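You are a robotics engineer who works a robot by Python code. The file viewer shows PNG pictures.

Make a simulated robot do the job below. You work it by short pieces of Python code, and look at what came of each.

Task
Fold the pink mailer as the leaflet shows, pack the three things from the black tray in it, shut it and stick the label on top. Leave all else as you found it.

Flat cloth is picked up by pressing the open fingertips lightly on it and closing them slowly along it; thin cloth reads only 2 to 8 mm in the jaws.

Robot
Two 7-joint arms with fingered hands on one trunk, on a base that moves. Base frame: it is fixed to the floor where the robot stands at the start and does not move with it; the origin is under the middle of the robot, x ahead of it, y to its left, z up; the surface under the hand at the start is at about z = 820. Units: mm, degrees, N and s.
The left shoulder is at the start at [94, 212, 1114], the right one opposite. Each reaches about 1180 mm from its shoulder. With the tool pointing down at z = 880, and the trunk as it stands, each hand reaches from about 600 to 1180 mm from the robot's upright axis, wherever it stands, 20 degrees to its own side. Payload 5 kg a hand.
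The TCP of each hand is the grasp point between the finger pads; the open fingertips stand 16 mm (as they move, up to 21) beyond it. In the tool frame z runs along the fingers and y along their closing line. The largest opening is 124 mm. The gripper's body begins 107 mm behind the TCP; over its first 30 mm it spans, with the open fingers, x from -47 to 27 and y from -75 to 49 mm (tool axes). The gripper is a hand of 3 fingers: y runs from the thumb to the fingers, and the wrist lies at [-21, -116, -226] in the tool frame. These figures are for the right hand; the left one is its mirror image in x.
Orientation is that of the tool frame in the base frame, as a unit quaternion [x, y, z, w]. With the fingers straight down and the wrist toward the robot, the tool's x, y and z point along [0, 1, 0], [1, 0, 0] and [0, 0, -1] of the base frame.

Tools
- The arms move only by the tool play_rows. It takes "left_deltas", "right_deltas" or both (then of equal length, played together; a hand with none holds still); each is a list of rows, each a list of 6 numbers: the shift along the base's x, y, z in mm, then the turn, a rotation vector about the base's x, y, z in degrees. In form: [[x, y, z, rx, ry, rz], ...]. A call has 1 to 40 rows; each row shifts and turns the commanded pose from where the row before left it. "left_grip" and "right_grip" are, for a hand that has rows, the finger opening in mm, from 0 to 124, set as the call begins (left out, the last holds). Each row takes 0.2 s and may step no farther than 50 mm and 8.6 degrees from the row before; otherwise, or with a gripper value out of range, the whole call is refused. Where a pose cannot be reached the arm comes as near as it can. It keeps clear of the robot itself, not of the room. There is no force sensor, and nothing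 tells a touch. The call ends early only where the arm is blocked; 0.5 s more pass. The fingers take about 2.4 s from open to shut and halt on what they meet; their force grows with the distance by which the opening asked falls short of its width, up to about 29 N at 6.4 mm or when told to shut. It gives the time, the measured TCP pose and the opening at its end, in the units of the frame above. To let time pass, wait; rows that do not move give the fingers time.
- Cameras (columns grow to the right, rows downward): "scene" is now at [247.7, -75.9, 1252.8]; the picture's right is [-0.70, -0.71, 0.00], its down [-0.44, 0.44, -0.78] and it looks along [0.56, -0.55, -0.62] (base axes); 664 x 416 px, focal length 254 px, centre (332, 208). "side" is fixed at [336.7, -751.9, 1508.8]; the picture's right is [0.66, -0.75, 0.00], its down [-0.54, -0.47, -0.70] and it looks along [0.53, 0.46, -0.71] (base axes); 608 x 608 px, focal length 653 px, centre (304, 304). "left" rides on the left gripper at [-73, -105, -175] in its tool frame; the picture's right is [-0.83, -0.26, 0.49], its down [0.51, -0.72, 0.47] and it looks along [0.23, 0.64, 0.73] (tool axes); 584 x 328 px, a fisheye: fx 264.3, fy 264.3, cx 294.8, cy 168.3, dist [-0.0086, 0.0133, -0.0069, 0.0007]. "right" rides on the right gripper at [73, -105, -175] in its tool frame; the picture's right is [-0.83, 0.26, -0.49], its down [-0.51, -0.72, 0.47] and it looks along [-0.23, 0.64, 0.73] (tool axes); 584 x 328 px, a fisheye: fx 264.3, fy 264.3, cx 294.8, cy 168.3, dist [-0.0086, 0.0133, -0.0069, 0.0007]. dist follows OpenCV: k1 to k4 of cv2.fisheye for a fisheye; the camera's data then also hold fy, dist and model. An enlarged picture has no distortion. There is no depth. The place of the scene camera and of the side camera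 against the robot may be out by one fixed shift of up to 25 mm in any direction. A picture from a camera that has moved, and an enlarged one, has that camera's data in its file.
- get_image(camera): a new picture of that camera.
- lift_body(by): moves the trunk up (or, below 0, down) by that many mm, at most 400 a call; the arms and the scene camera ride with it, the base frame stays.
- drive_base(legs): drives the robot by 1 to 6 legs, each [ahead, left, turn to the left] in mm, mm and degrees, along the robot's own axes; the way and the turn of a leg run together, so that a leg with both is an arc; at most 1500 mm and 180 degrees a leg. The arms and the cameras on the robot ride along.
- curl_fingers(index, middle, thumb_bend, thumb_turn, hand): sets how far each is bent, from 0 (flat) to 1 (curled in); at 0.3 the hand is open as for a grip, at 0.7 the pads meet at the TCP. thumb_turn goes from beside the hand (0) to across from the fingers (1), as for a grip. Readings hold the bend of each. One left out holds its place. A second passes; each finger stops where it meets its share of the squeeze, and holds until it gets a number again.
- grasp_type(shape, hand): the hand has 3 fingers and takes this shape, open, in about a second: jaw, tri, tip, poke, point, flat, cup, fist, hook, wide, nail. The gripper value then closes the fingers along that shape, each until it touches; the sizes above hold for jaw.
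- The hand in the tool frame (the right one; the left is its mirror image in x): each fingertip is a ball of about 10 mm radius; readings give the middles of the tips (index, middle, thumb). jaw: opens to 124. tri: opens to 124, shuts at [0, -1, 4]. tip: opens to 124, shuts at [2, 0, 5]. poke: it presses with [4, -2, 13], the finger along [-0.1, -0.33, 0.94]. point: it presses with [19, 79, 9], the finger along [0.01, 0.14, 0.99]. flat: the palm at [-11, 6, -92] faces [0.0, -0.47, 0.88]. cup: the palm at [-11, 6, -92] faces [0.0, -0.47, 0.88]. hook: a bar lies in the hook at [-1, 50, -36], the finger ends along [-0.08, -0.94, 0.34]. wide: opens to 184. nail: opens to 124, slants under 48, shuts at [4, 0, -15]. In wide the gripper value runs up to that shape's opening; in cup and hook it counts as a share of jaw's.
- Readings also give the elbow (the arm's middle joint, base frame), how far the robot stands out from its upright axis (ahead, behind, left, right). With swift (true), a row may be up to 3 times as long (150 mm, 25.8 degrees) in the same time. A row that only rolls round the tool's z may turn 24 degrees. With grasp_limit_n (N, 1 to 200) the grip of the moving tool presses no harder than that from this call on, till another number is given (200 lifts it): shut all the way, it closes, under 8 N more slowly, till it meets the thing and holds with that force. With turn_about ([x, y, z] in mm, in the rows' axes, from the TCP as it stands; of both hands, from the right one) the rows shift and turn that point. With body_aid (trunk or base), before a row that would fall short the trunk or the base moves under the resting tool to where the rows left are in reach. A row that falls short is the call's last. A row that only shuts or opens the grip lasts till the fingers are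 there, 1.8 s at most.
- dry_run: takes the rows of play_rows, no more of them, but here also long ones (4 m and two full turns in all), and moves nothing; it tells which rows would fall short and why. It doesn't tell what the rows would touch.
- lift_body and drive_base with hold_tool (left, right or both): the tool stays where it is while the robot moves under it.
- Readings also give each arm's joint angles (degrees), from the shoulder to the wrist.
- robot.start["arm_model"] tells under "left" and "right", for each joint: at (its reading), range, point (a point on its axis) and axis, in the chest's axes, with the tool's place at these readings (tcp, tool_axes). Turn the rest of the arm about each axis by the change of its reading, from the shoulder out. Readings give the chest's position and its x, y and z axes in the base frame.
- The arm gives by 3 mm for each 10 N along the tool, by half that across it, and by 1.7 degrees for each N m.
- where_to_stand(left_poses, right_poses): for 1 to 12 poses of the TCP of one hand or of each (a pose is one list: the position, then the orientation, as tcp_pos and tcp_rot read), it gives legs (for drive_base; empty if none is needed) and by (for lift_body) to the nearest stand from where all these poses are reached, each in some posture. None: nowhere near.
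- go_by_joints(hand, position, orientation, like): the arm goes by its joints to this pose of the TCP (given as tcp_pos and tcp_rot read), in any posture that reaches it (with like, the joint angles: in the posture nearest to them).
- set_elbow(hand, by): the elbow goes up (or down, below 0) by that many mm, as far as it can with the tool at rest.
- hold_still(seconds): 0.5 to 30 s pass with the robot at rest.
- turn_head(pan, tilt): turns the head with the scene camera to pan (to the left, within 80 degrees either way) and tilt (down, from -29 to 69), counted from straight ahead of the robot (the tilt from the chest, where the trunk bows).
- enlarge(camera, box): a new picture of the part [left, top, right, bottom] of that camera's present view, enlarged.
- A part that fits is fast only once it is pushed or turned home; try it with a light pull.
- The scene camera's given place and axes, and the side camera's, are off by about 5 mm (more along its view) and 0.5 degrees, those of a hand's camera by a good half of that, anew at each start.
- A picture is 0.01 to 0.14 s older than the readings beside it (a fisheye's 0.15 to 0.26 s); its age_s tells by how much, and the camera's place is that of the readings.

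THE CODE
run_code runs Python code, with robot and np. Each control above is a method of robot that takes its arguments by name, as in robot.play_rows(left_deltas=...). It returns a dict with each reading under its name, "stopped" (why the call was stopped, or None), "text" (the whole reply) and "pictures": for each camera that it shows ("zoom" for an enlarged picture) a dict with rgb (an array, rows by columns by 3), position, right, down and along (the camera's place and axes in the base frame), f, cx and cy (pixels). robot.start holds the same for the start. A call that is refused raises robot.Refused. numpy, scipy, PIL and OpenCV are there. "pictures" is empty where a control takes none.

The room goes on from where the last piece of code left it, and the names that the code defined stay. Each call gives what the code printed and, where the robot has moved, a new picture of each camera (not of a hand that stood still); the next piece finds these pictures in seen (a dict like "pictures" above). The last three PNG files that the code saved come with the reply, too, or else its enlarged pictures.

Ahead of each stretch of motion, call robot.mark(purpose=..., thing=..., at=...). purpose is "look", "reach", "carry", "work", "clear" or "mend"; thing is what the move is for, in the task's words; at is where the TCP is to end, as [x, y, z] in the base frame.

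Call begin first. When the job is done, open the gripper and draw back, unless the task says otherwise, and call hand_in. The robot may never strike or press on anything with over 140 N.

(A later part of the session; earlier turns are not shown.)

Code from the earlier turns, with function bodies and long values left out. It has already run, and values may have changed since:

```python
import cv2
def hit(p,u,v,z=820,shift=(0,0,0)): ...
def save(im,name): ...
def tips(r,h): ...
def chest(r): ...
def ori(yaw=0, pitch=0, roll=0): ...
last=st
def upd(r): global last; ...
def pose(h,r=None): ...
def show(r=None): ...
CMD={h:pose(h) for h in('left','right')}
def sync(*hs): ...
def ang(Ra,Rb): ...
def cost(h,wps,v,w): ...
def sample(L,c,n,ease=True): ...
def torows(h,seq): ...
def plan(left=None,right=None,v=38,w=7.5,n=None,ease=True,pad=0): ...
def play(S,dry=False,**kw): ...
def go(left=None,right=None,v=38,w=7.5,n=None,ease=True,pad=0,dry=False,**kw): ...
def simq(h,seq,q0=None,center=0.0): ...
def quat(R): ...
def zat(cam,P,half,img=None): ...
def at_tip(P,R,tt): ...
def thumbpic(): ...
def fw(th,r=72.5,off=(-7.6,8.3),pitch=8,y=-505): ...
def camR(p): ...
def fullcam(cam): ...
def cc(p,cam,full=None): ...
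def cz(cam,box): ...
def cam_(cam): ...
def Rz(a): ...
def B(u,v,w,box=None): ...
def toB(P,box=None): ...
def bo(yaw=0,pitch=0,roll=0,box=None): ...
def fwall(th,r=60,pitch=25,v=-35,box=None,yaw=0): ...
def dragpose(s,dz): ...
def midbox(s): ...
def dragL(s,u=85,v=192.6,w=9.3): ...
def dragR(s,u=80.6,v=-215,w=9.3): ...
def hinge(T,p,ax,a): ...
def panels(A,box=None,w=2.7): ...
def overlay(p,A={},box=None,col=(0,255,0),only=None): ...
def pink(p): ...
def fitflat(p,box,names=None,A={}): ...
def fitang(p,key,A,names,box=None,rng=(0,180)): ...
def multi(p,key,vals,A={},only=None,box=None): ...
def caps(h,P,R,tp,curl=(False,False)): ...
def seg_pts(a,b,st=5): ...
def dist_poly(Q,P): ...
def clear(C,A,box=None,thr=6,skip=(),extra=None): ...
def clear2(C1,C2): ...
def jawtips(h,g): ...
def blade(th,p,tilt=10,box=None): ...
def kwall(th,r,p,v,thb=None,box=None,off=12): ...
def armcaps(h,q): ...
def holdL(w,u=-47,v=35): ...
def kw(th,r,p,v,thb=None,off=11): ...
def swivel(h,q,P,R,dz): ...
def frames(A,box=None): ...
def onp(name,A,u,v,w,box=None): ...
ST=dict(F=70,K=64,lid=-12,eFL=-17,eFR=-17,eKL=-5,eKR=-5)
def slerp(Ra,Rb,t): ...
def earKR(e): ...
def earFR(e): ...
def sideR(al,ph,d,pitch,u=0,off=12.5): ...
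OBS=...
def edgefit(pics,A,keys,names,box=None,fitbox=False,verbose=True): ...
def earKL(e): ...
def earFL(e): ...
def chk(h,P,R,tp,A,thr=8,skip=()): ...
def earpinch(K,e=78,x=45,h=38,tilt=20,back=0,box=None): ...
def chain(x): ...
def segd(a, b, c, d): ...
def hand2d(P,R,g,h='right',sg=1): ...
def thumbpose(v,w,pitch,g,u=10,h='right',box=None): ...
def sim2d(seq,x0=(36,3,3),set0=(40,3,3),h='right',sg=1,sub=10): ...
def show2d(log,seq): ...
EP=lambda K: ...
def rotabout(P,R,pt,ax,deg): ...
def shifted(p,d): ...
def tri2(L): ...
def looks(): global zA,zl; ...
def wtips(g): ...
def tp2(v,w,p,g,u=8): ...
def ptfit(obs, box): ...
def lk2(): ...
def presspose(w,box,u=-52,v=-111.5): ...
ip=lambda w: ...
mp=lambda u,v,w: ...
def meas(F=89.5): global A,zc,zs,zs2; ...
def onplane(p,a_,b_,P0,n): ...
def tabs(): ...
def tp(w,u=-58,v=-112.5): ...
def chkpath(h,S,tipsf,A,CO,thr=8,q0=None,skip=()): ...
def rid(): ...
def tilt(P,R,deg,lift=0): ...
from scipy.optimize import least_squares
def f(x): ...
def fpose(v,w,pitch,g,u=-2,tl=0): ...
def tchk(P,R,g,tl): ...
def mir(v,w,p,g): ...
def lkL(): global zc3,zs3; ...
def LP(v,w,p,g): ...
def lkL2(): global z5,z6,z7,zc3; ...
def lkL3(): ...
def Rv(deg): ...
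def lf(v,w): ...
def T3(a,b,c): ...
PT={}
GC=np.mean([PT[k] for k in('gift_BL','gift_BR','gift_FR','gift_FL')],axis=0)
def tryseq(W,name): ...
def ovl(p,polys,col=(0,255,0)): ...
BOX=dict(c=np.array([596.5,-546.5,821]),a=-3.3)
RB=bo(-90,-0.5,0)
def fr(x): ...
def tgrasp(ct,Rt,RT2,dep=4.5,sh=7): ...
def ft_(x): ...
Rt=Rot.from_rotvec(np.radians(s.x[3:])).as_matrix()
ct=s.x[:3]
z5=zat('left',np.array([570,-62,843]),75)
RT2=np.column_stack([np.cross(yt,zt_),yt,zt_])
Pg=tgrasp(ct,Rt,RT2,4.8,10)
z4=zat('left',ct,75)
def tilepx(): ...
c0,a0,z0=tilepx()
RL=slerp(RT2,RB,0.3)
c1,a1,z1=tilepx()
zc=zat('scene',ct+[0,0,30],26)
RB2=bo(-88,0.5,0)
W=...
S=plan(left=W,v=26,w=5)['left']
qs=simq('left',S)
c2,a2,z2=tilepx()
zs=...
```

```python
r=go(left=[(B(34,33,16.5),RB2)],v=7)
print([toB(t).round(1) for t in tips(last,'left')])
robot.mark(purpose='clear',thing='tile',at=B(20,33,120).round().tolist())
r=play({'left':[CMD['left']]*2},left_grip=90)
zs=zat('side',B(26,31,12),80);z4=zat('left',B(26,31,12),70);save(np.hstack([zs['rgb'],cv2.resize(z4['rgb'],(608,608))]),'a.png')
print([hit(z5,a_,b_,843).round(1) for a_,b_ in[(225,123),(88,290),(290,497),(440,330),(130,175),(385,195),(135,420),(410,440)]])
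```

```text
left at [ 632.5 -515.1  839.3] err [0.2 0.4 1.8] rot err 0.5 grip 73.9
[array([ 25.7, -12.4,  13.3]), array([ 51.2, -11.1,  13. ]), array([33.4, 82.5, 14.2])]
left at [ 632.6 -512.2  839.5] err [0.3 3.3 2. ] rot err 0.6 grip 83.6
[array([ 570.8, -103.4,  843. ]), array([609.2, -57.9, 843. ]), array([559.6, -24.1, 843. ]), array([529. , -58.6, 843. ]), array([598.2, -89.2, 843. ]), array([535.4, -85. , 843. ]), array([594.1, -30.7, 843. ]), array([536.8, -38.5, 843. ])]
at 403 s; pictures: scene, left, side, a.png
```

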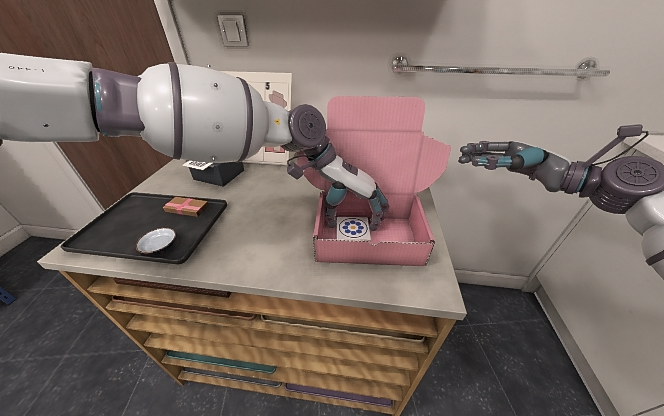

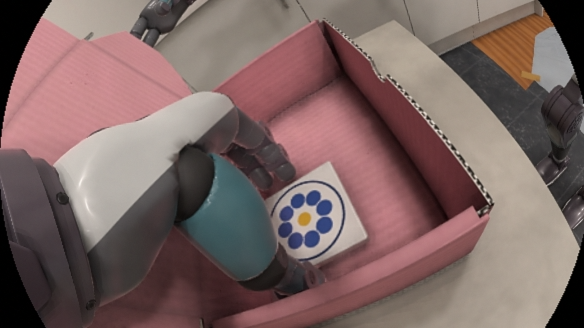

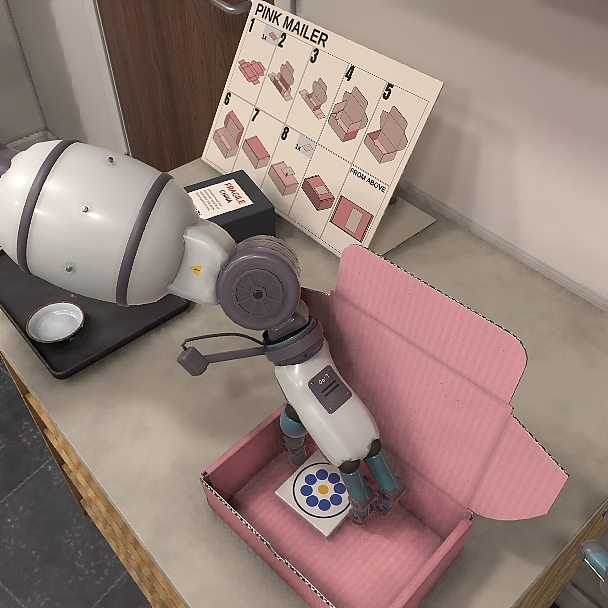

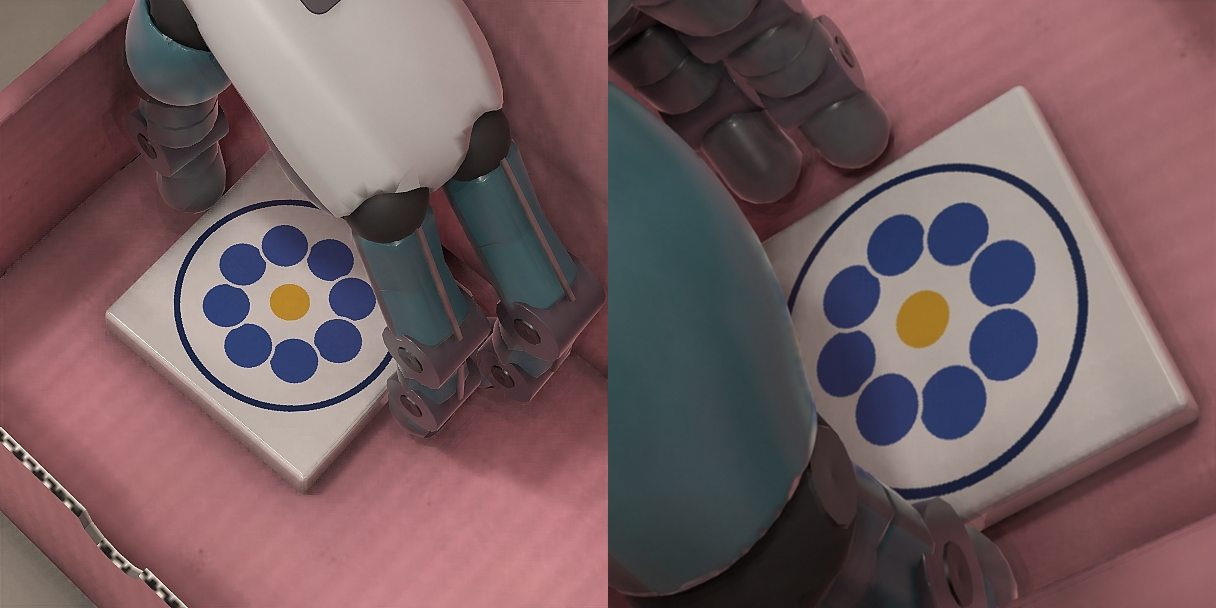

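```python
TB=hit(z4,(923-608)*584/608,319*584/608,833.7);print('tile in box',toB(TB),toB(hit(zs,290,301,833.7)))
Dp=np.array([hit(z5,a_,b_,843) for a_,b_ in[(225,123),(88,290),(290,497),(440,330),(130,175),(385,195),(135,420),(410,440)]])
s=least_squares(lambda x:np.linalg.norm(Dp[:,:2]-x[:2],axis=1)-x[2],[569,-63,40]);print(s.x.round(1),s.fun.round(1));DC=np.array([*s.x[:2],843])
RD=ori(-90,0.3,0)
Dg=DC*[1,1,0]-RD@[2.0,-0.7,0]*[1,1,0]+[0,0,842.5]
robot.mark(purpose='reach',thing='dish',at=Dg.round().tolist())
r=go(left=[(B(33,35,40),RB2),(B(26,35,112),RB2),(B(10,130,128),RB2),(Dg+[10,-60,85],RD),(Dg+[0,0,40],RD)],v=42,left_grip=97)
DRIM=[[DC[0]+40.2*np.cos(a),DC[1]+40.2*np.sin(a),843] for a in np.linspace(0,2*np.pi,24,endpoint=False)]
z4=zat('left',DC,75);zs=zat('side',DC,45);save(np.hstack([ovl(zs,[DRIM]),cv2.resize(ovl(z4,[DRIM]),(608,608))]),'a.png');print(last['left_fingertips'])
zs3=cz('side',[170,350,428,608]);save(overlay(zs3,ST,BOX,only=['floor','F','K']),'b.png')
```

```text
tile in box [24.9 39.3 12.7] [24.  35.2 12.7]
[569.  -62.7  40.2] [ 0.5  0.3 -0.5 -0.  -0.8  0.1  0.4  0.1]
left at [566.5 -61.8 883.2] err [-0.5  1.6  0.7] rot err 0.3 grip 95.0
[[-8.1, 57.6, 4.9], [15.7, 58.2, 4.5], [-0.4, -59.1, 3.9]]
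at 407 s; pictures: scene, left, side, a.png, b.png
```

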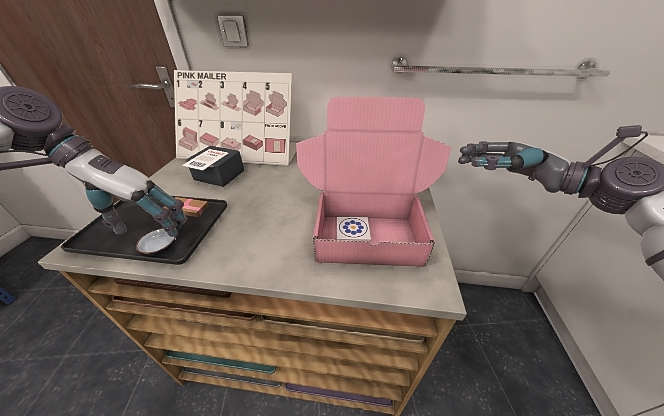

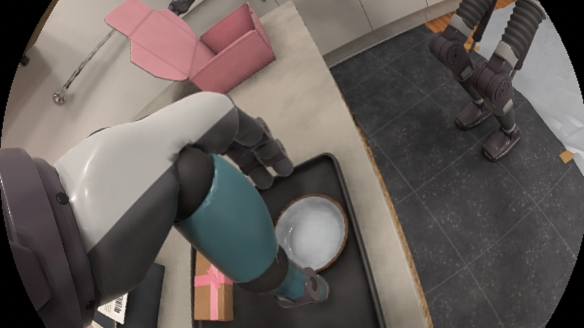

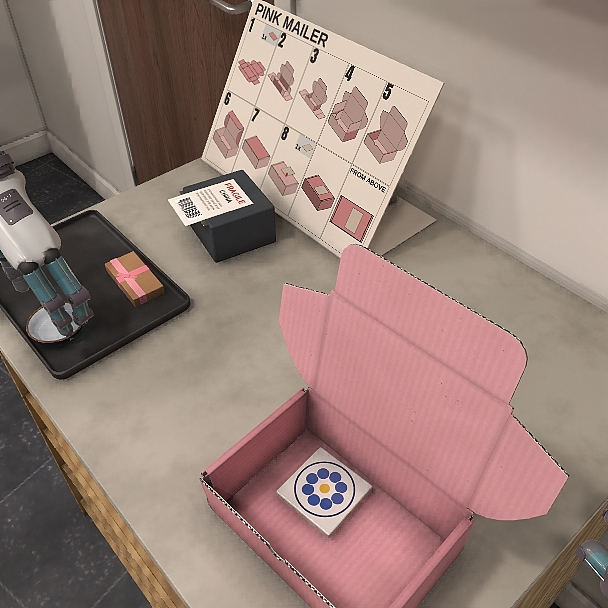

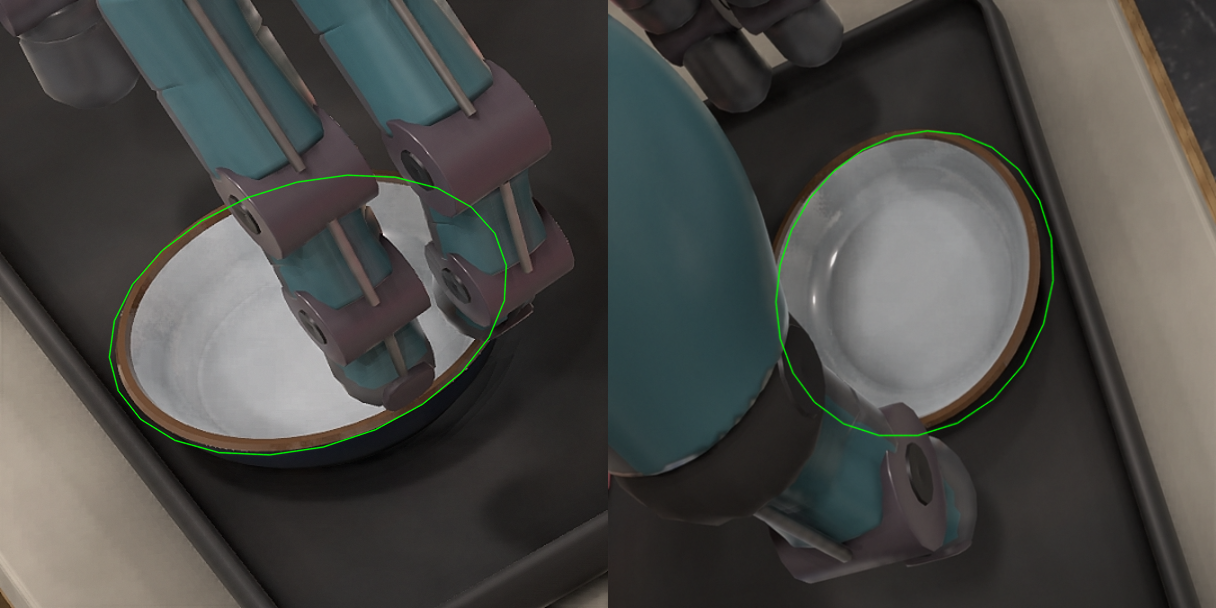

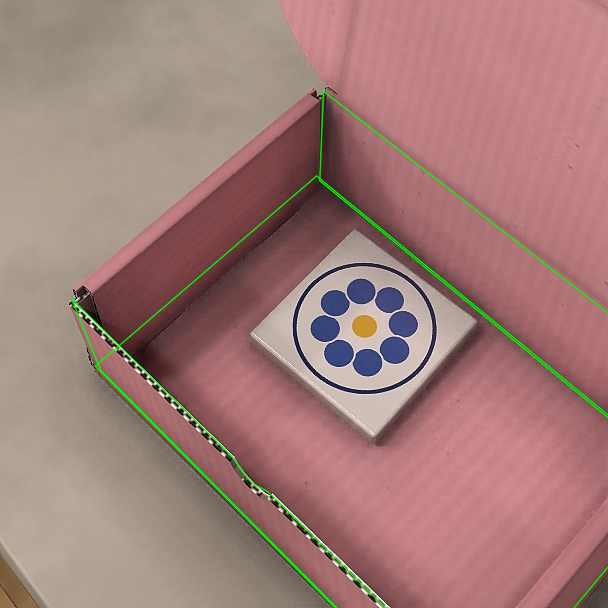

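```python
Dg=Dg+[2.2,-1.0,-1.5]
r=go(left=[(Dg+[0,0,10],RD),(Dg,RD)],v=12)
print(np.round(tips(last,'left'),1))
r=play({'left':[CMD['left']]*2},left_grip=55,grasp_limit_n=14)
print(np.round(tips(last,'left'),1),last['left_fingertips'])
za=cz('left',[240,130,390,280]);zs=zat('side',DC,36);zc=zat('scene',DC,24)
save(za['rgb'],'a.png');save(np.hstack([zs['rgb'],cv2.resize(zc['rgb'],(970,608))]),'b.png')
```

```text
left at [569.8 -63.8 841.1] err [0.6 0.6 0.1] rot err 0.4 grip 95.0
[[ 561.7 -121.4  836.2]
 [ 585.5 -122.   836.5]
 [ 569.4   -4.7  837.2]]
left at [569.8 -63.6 841.3] err [0.6 0.8 0.3] rot err 0.4 grip 67.0
[[ 561.  -106.5  835.4]
 [ 585.8 -105.1  837.6]
 [ 569.9  -17.6  837.5]] [[-8.8, 42.9, 5.9], [16.0, 41.5, 3.6], [0.1, -46.0, 3.8]]
at 410 s; pictures: scene, left, side, a.png, b.png
```

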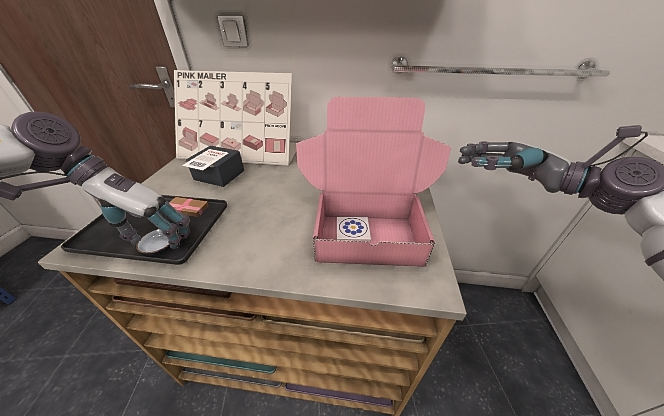

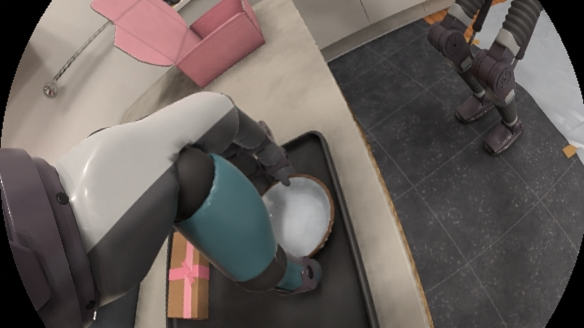

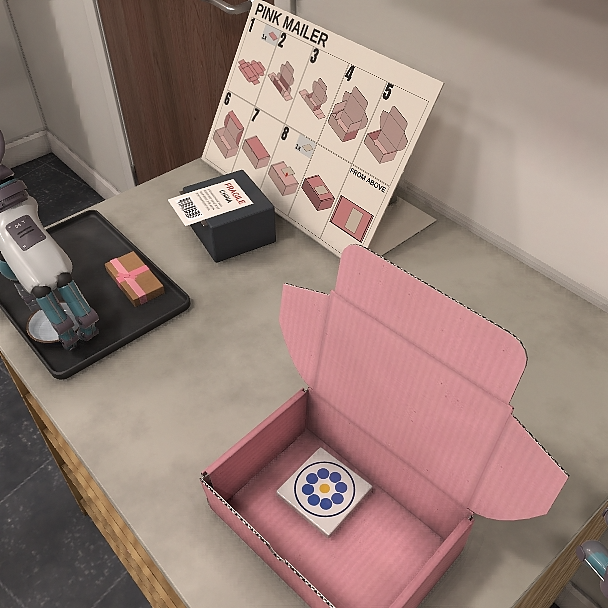

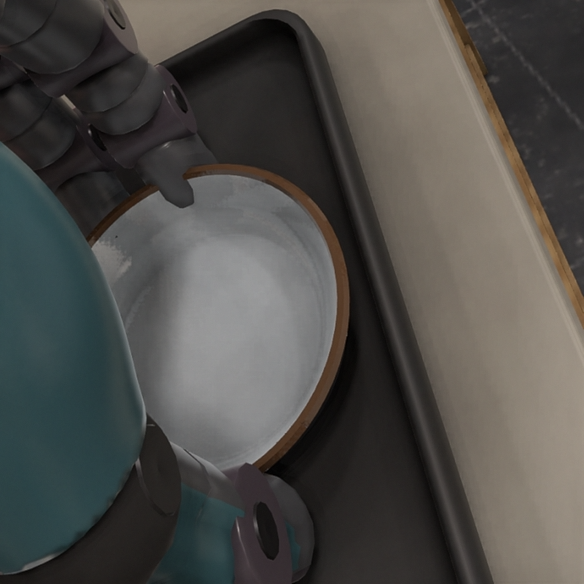

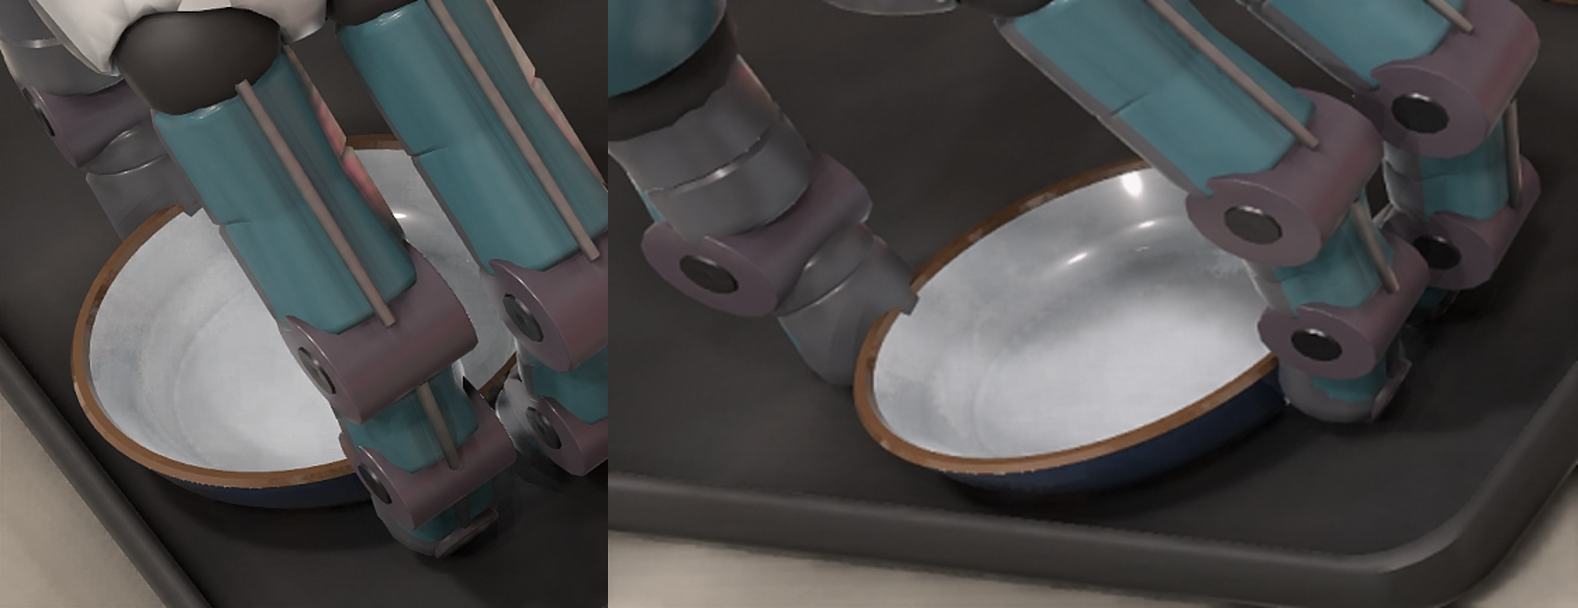

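```python
show()
print(ST)
print(CMD)
print(Dg)
```

```text
left [569.8 -63.6 841.3] grip 67.0 wide [0.49, 0.49, 0.48, 1.0] q [ 140.   70. -116.   93.  -48.   68.  100.] elb [ 175.  179. 1151.] 
   tips [[561.0, -106.5, 835.4], [585.8, -105.1, 837.6], [569.9, -17.6, 837.5]]
right [ 682.7 -776.5  991.7] grip 42.9 jaw [0.56, 0.56, 0.56, 1.0] q [ 63.  61. -22.  98. 125. -39.  40.] elb [  130. -1094.   917.] 
   tips [[715.4, -773.2, 993.7], [710.5, -773.9, 971.1], [650.8, -770.9, 998.0]]
t 409.5 base [-106.4, -467.9, 0.0] chest [-33.1, -468.7, 1127.8]
{'F': 85, 'K': np.float64(87.6377592086792), 'lid': np.float64(-7.070611000061035), 'eFL': 90, 'eFR': 90, 'eKL': 90, 'eKR': 90, 'oR': 89.5, 'sR': 88, 'iR': 92.5, 'oL': 89, 'sL': 86, 'iL': 94}
{'left': (array([569.2, -64.4, 841. ]), array([[ 1.,  0.,  0.],
       [ 0., -1., -0.],
       [ 0.,  0., -1.]])), 'right': (array([ 683.2, -778.9,  993. ]), array([[ 0.2,  1. ,  0.1],
       [ 0. , -0.1,  1. ],
       [ 1. , -0.2, -0. ]]))}
[569.2 -64.4 841. ]
at 410 s; pictures: none, as the robot has not moved
```

```python
p=robot.get_image(camera='side')['pictures']['side']; save(p['rgb'],'a_side.png')
p2=robot.get_image(camera='left')['pictures']['left']; save(p2['rgb'],'a_left.png')
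p3=robot.get_image(camera='scene')['pictures']['scene']; save(p3['rgb'],'a_scene.png')
```

```text
at 410 s; pictures: a_side.png, a_left.png, a_scene.png
```

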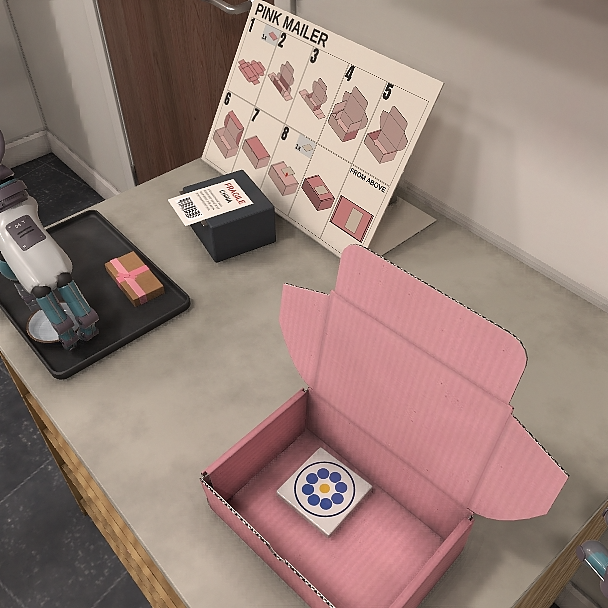

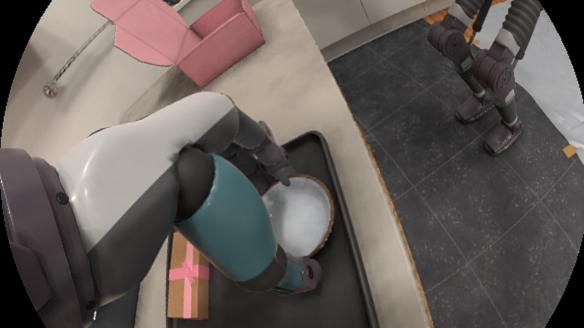

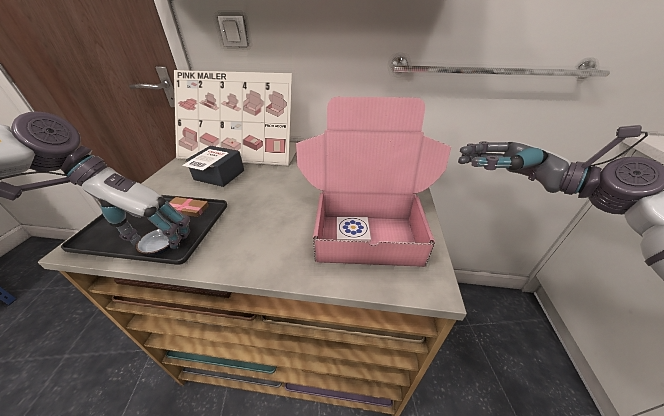

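```python
za=cz('left',[240,130,390,280])
robot.mark(purpose='carry',thing='dish',at=(Dg+[0,0,25]).tolist())
r=go(left=[(Dg+[0,0,25],RD)],v=9)
zb=cz('left',[240,130,390,280])
show()
a=np.hstack([za['rgb'],zb['rgb']]); save(a,'cmp.png')
zs=zat('side',[570,-64,860],60); save(zs['rgb'],'zs.png')
```

```text
left at [568.8 -63.8 865.7] err [-0.4  0.6 -0.3] rot err 0.3 grip 66.9
left [568.8 -63.8 865.7] grip 66.9 wide [0.49, 0.49, 0.48, 1.0] q [ 142.   70. -116.   93.  -48.   70.  102.] elb [ 174.  179. 1163.] 
   tips [[560.0, -106.7, 859.8], [584.8, -105.3, 862.1], [568.9, -17.8, 861.9]]
right [ 682.7 -776.5  991.7] grip 42.9 jaw [0.56, 0.56, 0.56, 1.0] q [ 63.  61. -22.  97. 125. -39.  40.] elb [  128. -1093.   920.] 
   tips [[715.4, -773.2, 993.7], [710.5, -773.9, 971.1], [650.8, -770.9, 998.0]]
t 410.9 base [-106.4, -467.9, 0.0] chest [-32.5, -469.0, 1129.6]
at 411 s; pictures: scene, left, side, cmp.png, zs.png
```

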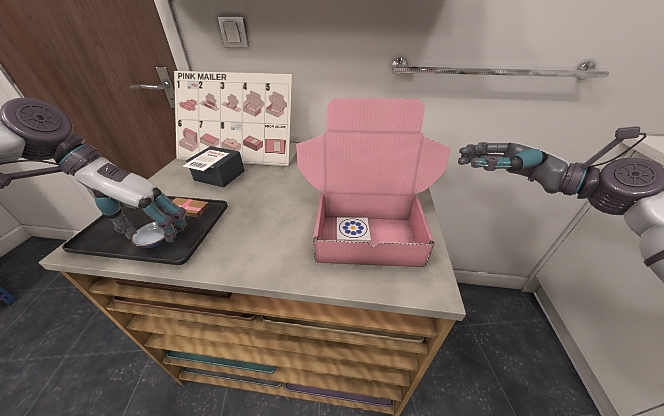

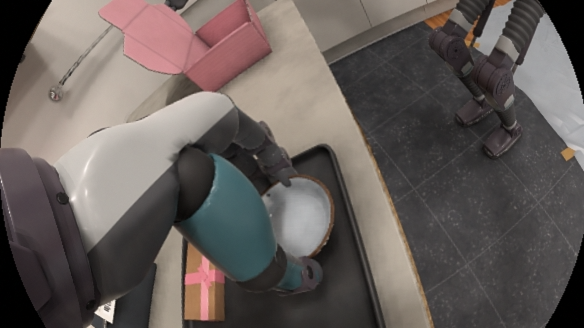

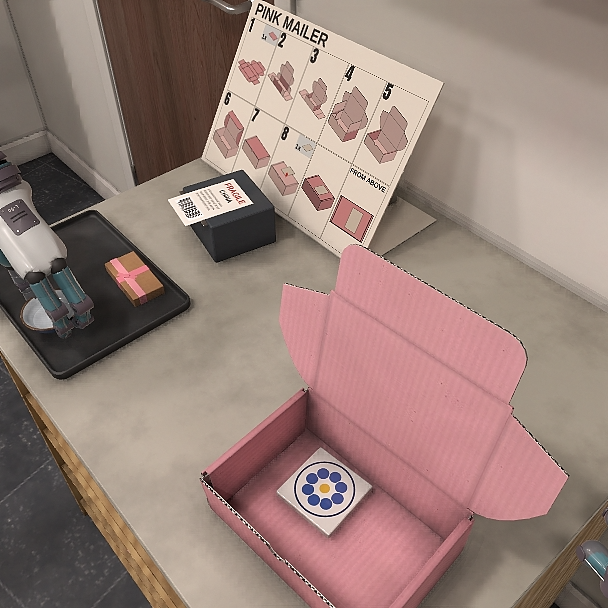

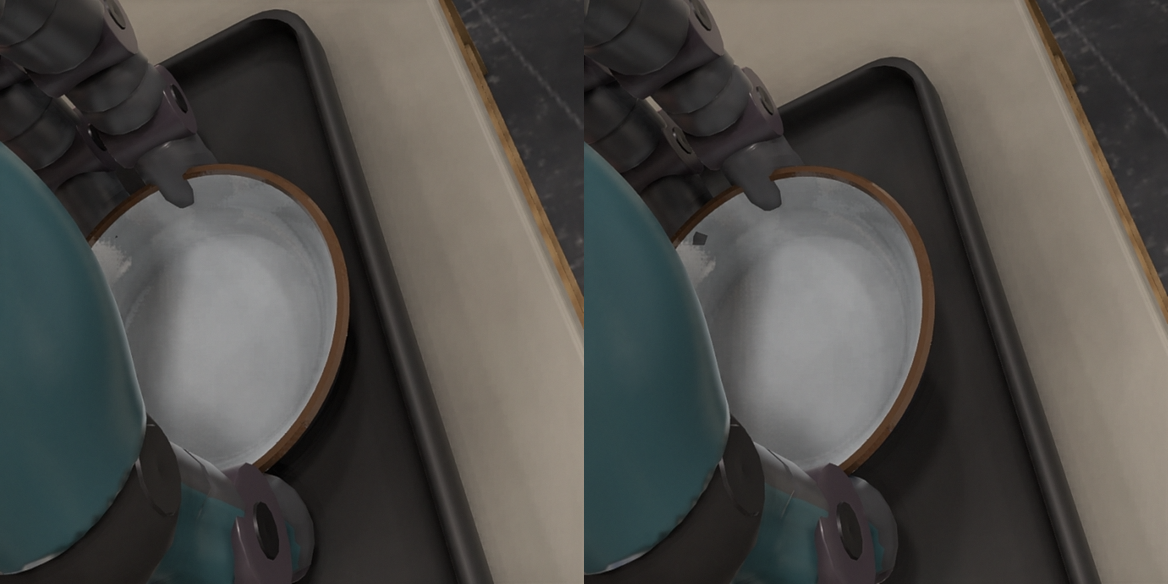

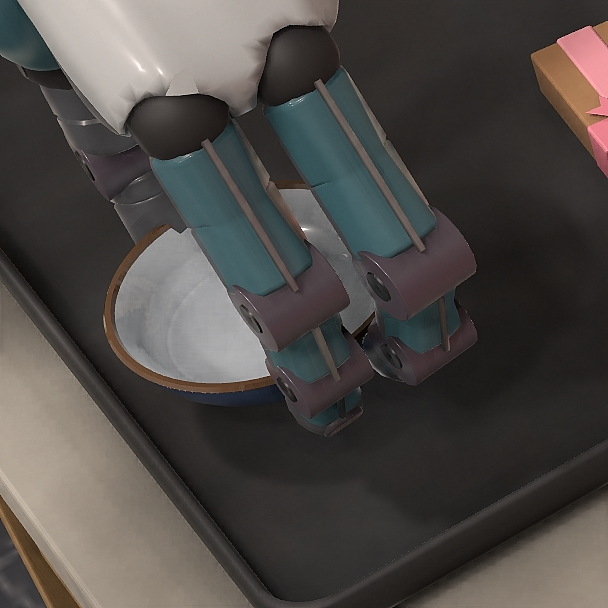

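```python
RP=bo(-89)
W=[(np.array([575,-170,900.]),RD),(B(8,250,122),ori(-91)),(B(14,90,124),RP),(B(21,42,105),RP),(B(23,37,60),RP),(B(23,37,33),RP)]
S=plan(left=W,v=30,w=6)
CR=caps('right',*pose('right'),jawtips('right',43))
chkpath('left',S['left'],lambda i:[jawtips('left',70)],ST,None,thr=10)
play(S,dry=True)
p=zat('side',B(24,37,12),70); save(ovl(p,[[B(24.5+a,37+b,12.7) for a,b in[(-40,-40),(40,-40),(40,40),(-40,40)]]]),'t.png')
```

```text
0 [-54. 467.  49.] [ 142.   70. -116.   95.  -48.   69.  103.] 0.0 28 [({'indextip-tray': 2, 'middletip-tray': 2, 'thumbtip-tray': 1}, '')]
1 [-51. 444.  56.] [ 143.   68. -115.   96.  -48.   67.  106.] 0.0 27 [({'indextip-tray': 10, 'middletip-tray': 9, 'thumbtip-tray': 8}, '')]
2 [-48. 417.  65.] [ 143.   67. -115.   98.  -48.   66.  109.] 0.0 27 [({}, '')]
3 [-45. 390.  74.] [ 144.   65. -115.  100.  -48.   64.  111.] 0.0 26 [({}, '')]
4 [-38. 363.  83.] [ 144.   63. -115.  100.  -48.   63.  114.] 0.0 26 [({}, '')]
5 [-28. 338.  92.] [ 145.   60. -114.  100.  -48.   62.  116.] 0.0 25 [({}, '')]
6 [-18. 312. 101.] [ 145.   58. -114.   99.  -48.   61.  117.] 0.0 25 [({}, '')]
7 [ -7. 287. 109.] [ 145.   55. -113.   98.  -47.   60.  119.] 0.0 25 [({}, '')]
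8 [  3. 261. 118.] [ 145.   52. -113.   97.  -47.   60.  121.] 0.0 25 [({}, '')]
9 [  9. 234. 122.] [ 145.   49. -112.   97.  -47.   59.  122.] 0.0 25 [({}, '')]
10 [ 10. 205. 123.] [ 145.   47. -112.   98.  -47.   57.  124.] 0.0 25 [({}, '')]
11 [ 11. 176. 123.] [ 145.   44. -112.   98.  -47.   55.  126.] 0.0 25 [({}, '')]
12 [ 12. 147. 123.] [ 145.   42. -112.   98.  -47.   54.  128.] 0.0 25 [({}, '')]
13 [ 13. 119. 124.] [ 145.   39. -112.   97.  -47.   52.  130.] 0.0 25 [({}, '')]
14 [ 14.  90. 124.] [ 145.   36. -112.   97.  -48.   51.  132.] 0.0 25 [({}, '')]
15 [ 18.  63. 113.] [ 144.   33. -112.   96.  -48.   49.  133.] 0.0 26 [({}, '')]
16 [21. 41. 99.] [ 143.   31. -112.   95.  -48.   48.  134.] 0.0 27 [({}, '')]
17 [23. 38. 70.] [ 141.   30. -113.   95.  -50.   46.  133.] 0.0 29 [({}, '')]
18 [23. 37. 46.] [ 139.   30. -114.   94.  -50.   44.  132.] 0.0 31 [({}, '')]
19 [23. 37. 33.] [ 138.   30. -114.   94.  -51.   43.  132.] 0.0 32 [({}, '')]
every row is in reach
left fingertips at the last pose, as now bent (base frame): [[611.0, -552.0, 850.0], [636.0, -552.0, 850.0], [624.0, -464.0, 851.0]]
at 411 s; pictures: scene, side, t.png
```

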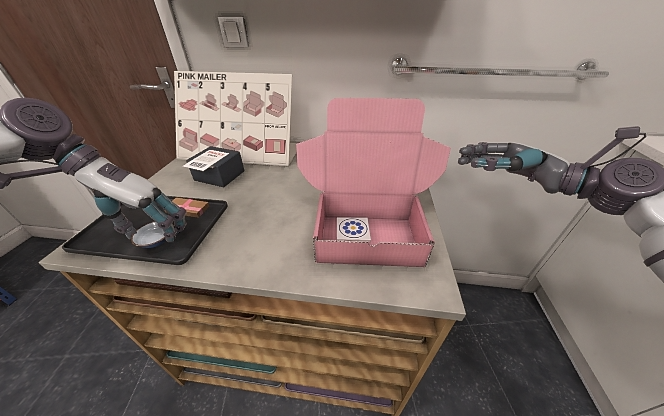

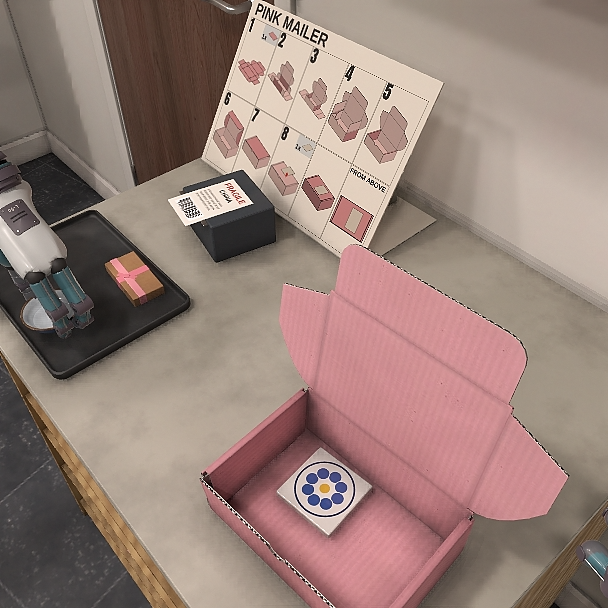

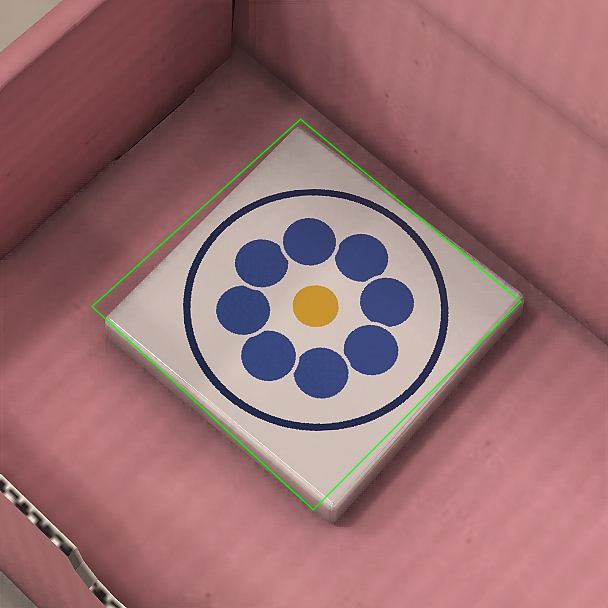

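```python
W=[(np.array([575,-170,900.]),RD),(B(8,250,122),ori(-91)),(B(14,90,124),RP),(B(21,42,105),RP),(B(23,36,60),RP),(B(23,36,38),RP)]
S=plan(left=W,v=28,w=6)
S['left']+= [(B(23,36,w_),RP) for w_ in (33,30,28.3)]
robot.mark(purpose='carry',thing='dish',at=B(23,36,28.3).tolist())
r=play(S)
show()
zb=cz('left',[240,130,390,280])
a=np.hstack([za['rgb'],zb['rgb']]); save(a,'cmp.png')
p=zat('side',B(24,37,12),70); save(p['rgb'],'t.png')
p=zat('scene',B(24,37,22),45); save(p['rgb'],'t2.png')
```

```text
left at [ 622.6 -510.8  850. ] err [1.1 1.1 0.7] rot err 0.5 grip 55.1
left [ 622.6 -510.8  850. ] grip 55.1 wide [0.53, 0.51, 0.51, 1.0] q [ 139.   29. -115.   94.  -49.   43.  131.] elb [ 408.  -51. 1208.] 
   tips [[611.7, -546.0, 844.5], [637.3, -550.1, 844.5], [624.9, -471.1, 846.6]]
right [ 682.8 -776.5  991.6] grip 42.9 jaw [0.56, 0.56, 0.56, 1.0] q [ 63.  61. -22.  98. 125. -39.  40.] elb [  128. -1095.   919.] 
   tips [[715.5, -773.2, 993.6], [710.6, -773.9, 971.0], [650.9, -770.9, 997.9]]
t 416.2 base [-106.4, -467.9, 0.0] chest [-33.2, -470.3, 1126.8]
at 416 s; pictures: scene, left, side, cmp.png, t.png, t2.png
```

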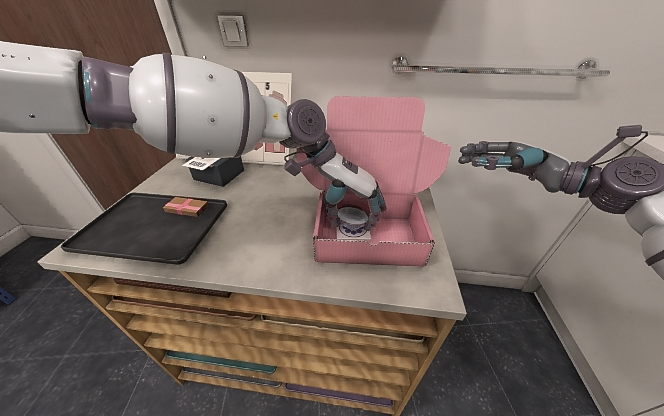

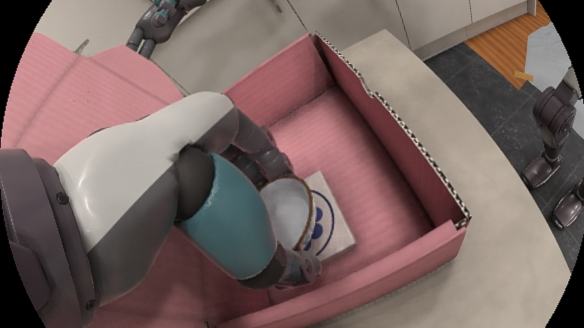

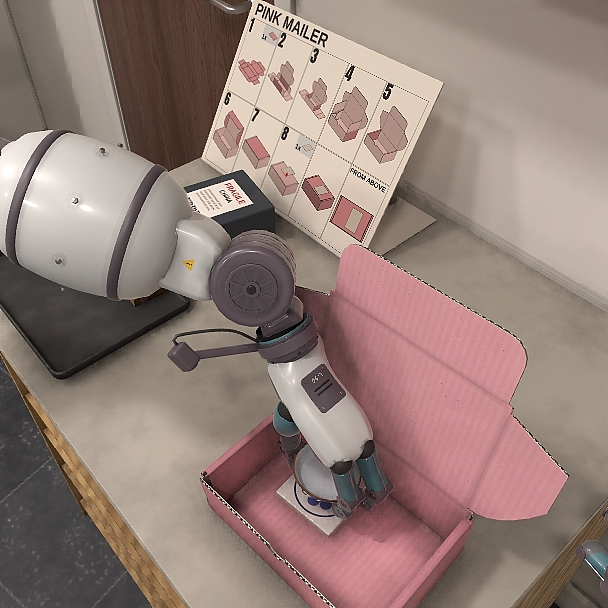

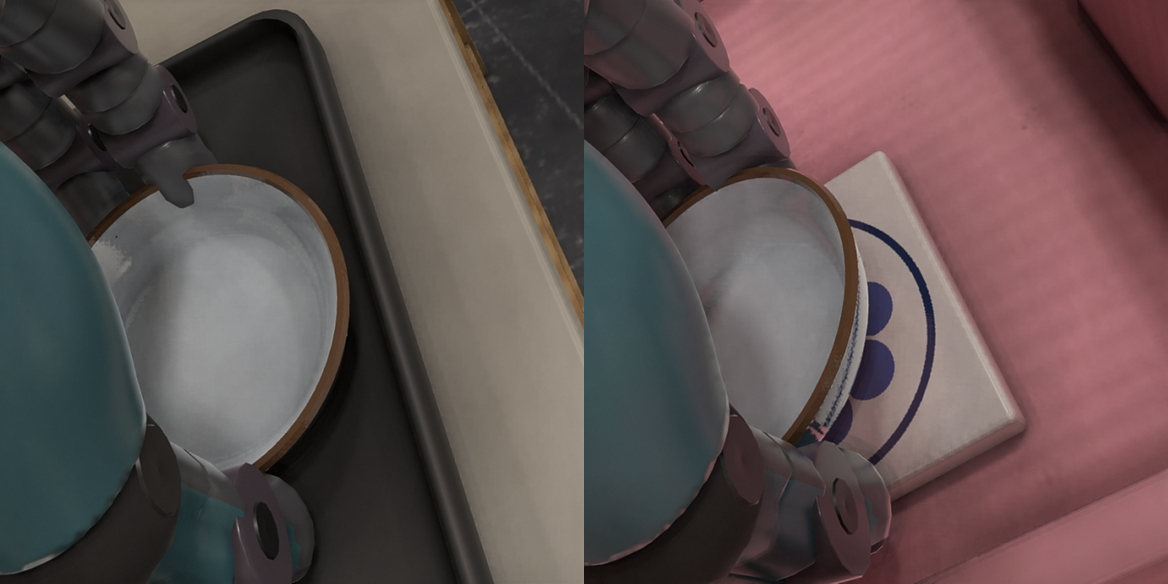

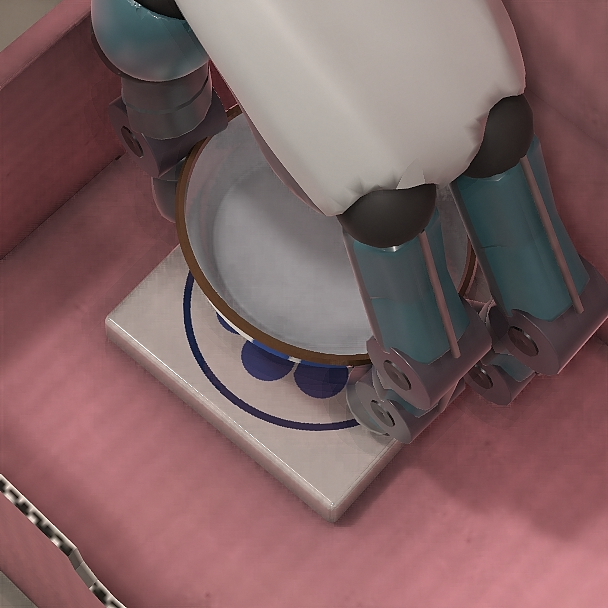

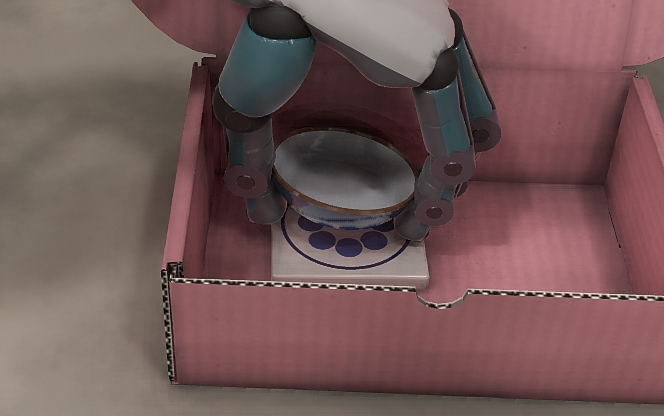

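```python
robot.mark(purpose='clear',thing='dish',at=B(23,34,29).tolist())
r=play({'left':[(B(23,36,28.3),RP),(B(23,36,28.3),RP),(B(23,35,28.6),RP),(B(23,34,29),RP)]},left_grip=92)
show()
zb=cz('left',[220,110,410,300]); save(zb['rgb'],'cmp.png')
p=zat('side',B(24,37,12),70); save(p['rgb'],'t.png')
p=zat('scene',B(24,37,22),45); save(p['rgb'],'t2.png')
```

```text
left at [ 622.2 -512.3  851.2] err [0.8 1.6 1.2] rot err 0.5 grip 93.1
left [ 622.2 -512.3  851.2] grip 93.1 wide [0.4, 0.4, 0.4, 0.99] q [ 139.   29. -115.   94.  -49.   43.  131.] elb [ 406.  -53. 1211.] 
   tips [[611.1, -566.6, 846.4], [635.6, -569.2, 845.0], [625.2, -454.9, 847.1]]
right [ 682.7 -776.5  991.7] grip 42.9 jaw [0.56, 0.56, 0.56, 1.0] q [ 63.  61. -22.  98. 125. -39.  40.] elb [  128. -1095.   919.] 
   tips [[715.4, -773.2, 993.7], [710.5, -773.9, 971.1], [650.8, -770.9, 998.0]]
t 418.7 base [-106.4, -467.9, 0.0] chest [-33.3, -470.3, 1126.8]
at 419 s; pictures: scene, left, side, cmp.png, t.png, t2.png
```

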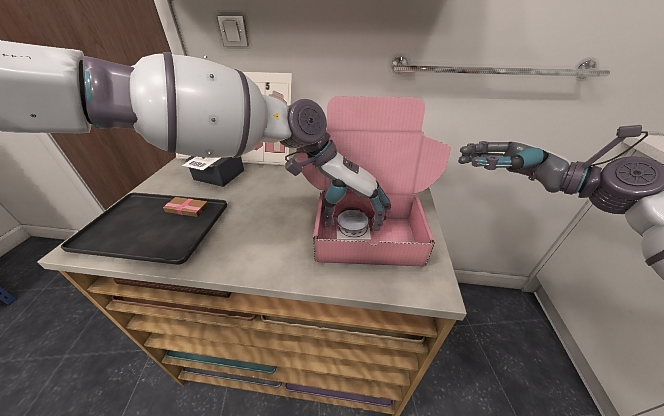

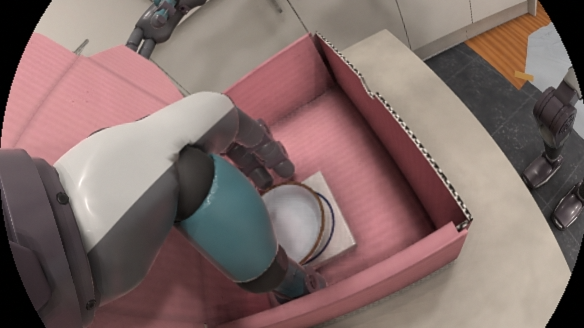

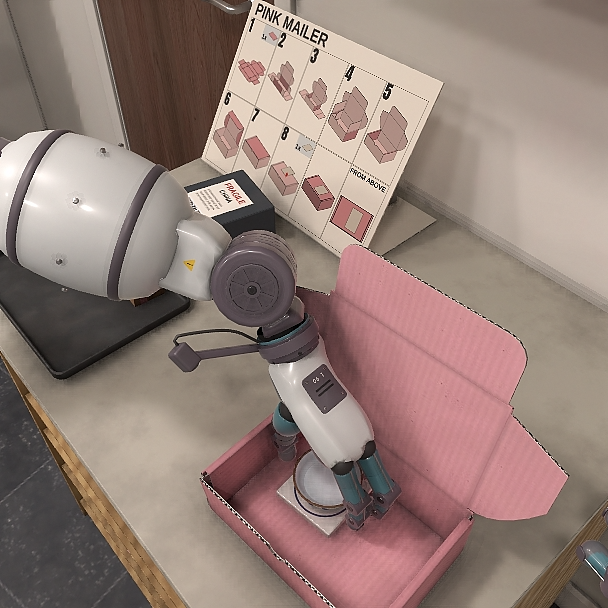

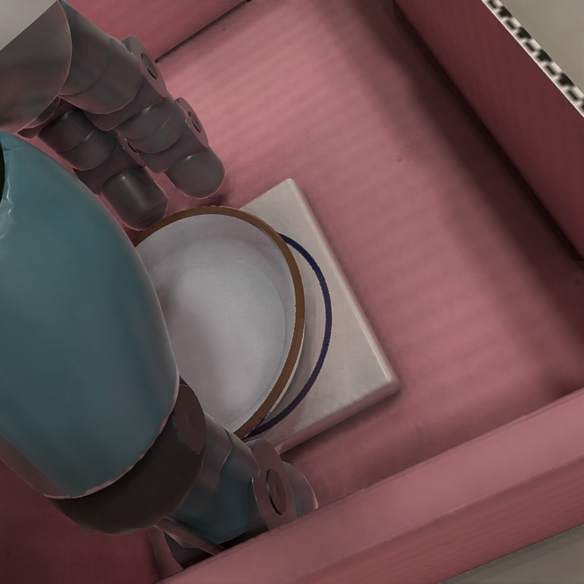

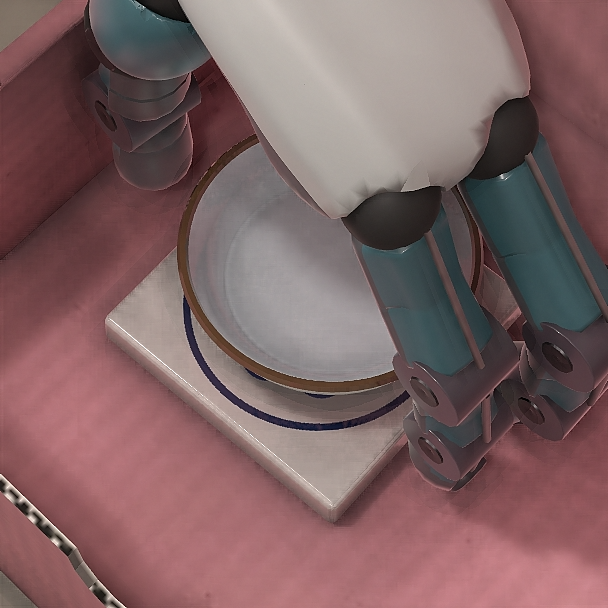

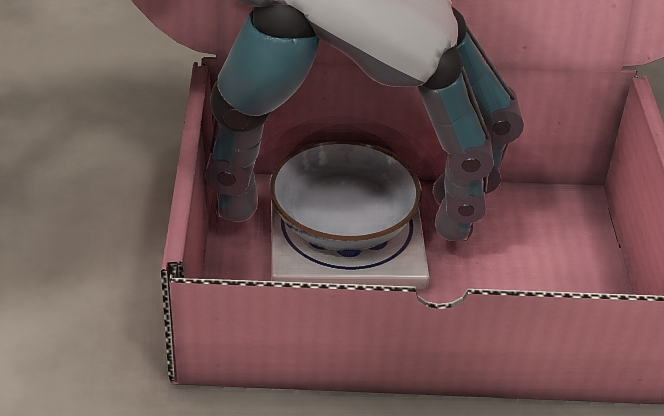

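```python
print(PT,GC)
p=zat('scene',[703,-70,840],35); save(ovl(p,[PT]),'g.png')
RG=ori(-102.4)
hd=np.array([np.cos(np.radians(-12.4)),np.sin(np.radians(-12.4)),0])
G0=np.array([GC[0]+3,GC[1]+3,0])-4*hd
print(G0)
W=[(B(22,34,70),RP),(B(16,38,108),RP),(B(10,90,120),RP),(B(8,250,120),ori(-95)),(G0+[-15,-45,915],ori(-101)),(G0+[0,0,885],RG)]
S=plan(left=W,v=40,w=7)
chkpath('left',S['left'],lambda i:[jawtips('left',92 if i<4 else 112)],ST,None,thr=10)
play(S,dry=True)
```

```text
{'tile_BL': array([715.8,  68.8, 837.4]), 'tile_BR': array([679.5,  -0.5, 836.5]), 'tile_FR': array([609. ,  35. , 837.2]), 'tile_FL': array([645.9, 105.3, 837.9]), 'tile_FRb': array([610.1,  37.1, 828.2]), 'tile_c': array([662.9,  52.7, 838. ]), 'gift_BL': array([738. , -26.4, 843.6]), 'gift_BR': array([ 716.5, -123.1,  842.9]), 'gift_FR': array([ 668.6, -113. ,  842.2]), 'gift_FL': array([689.7, -15.6, 843. ]), 'gift_FRb': array([ 668.8, -112.5,  828. ]), 'gift_FLb': array([691.8, -15.2, 826.8])} [703.2 -69.5 842.9]
Traceback (most recent call last):
  File "code250", line 2, in <module>
    p=zat('scene',[703,-70,840],35); save(ovl(p,[PT]),'g.png')
                                          ~~~^^^^^^^^
  File "code226", line 10, in ovl
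    P=np.array(P);Q=np.vstack([np.linspace(a,b,8,endpoint=False) for a,b in zip(P,np.roll(P,-1,0))]);cv2.polylines(im,[np.round(proj(p,Q)*16).astype(np.int32)],True,col,1,cv2.LINE_AA,4)
                                                                                  ~~~~~~~^^^^^^^^
numpy.exceptions.AxisError: axis 0 is out of bounds for array of dimension 0
at 419 s; pictures: 1572_zoom.png
```

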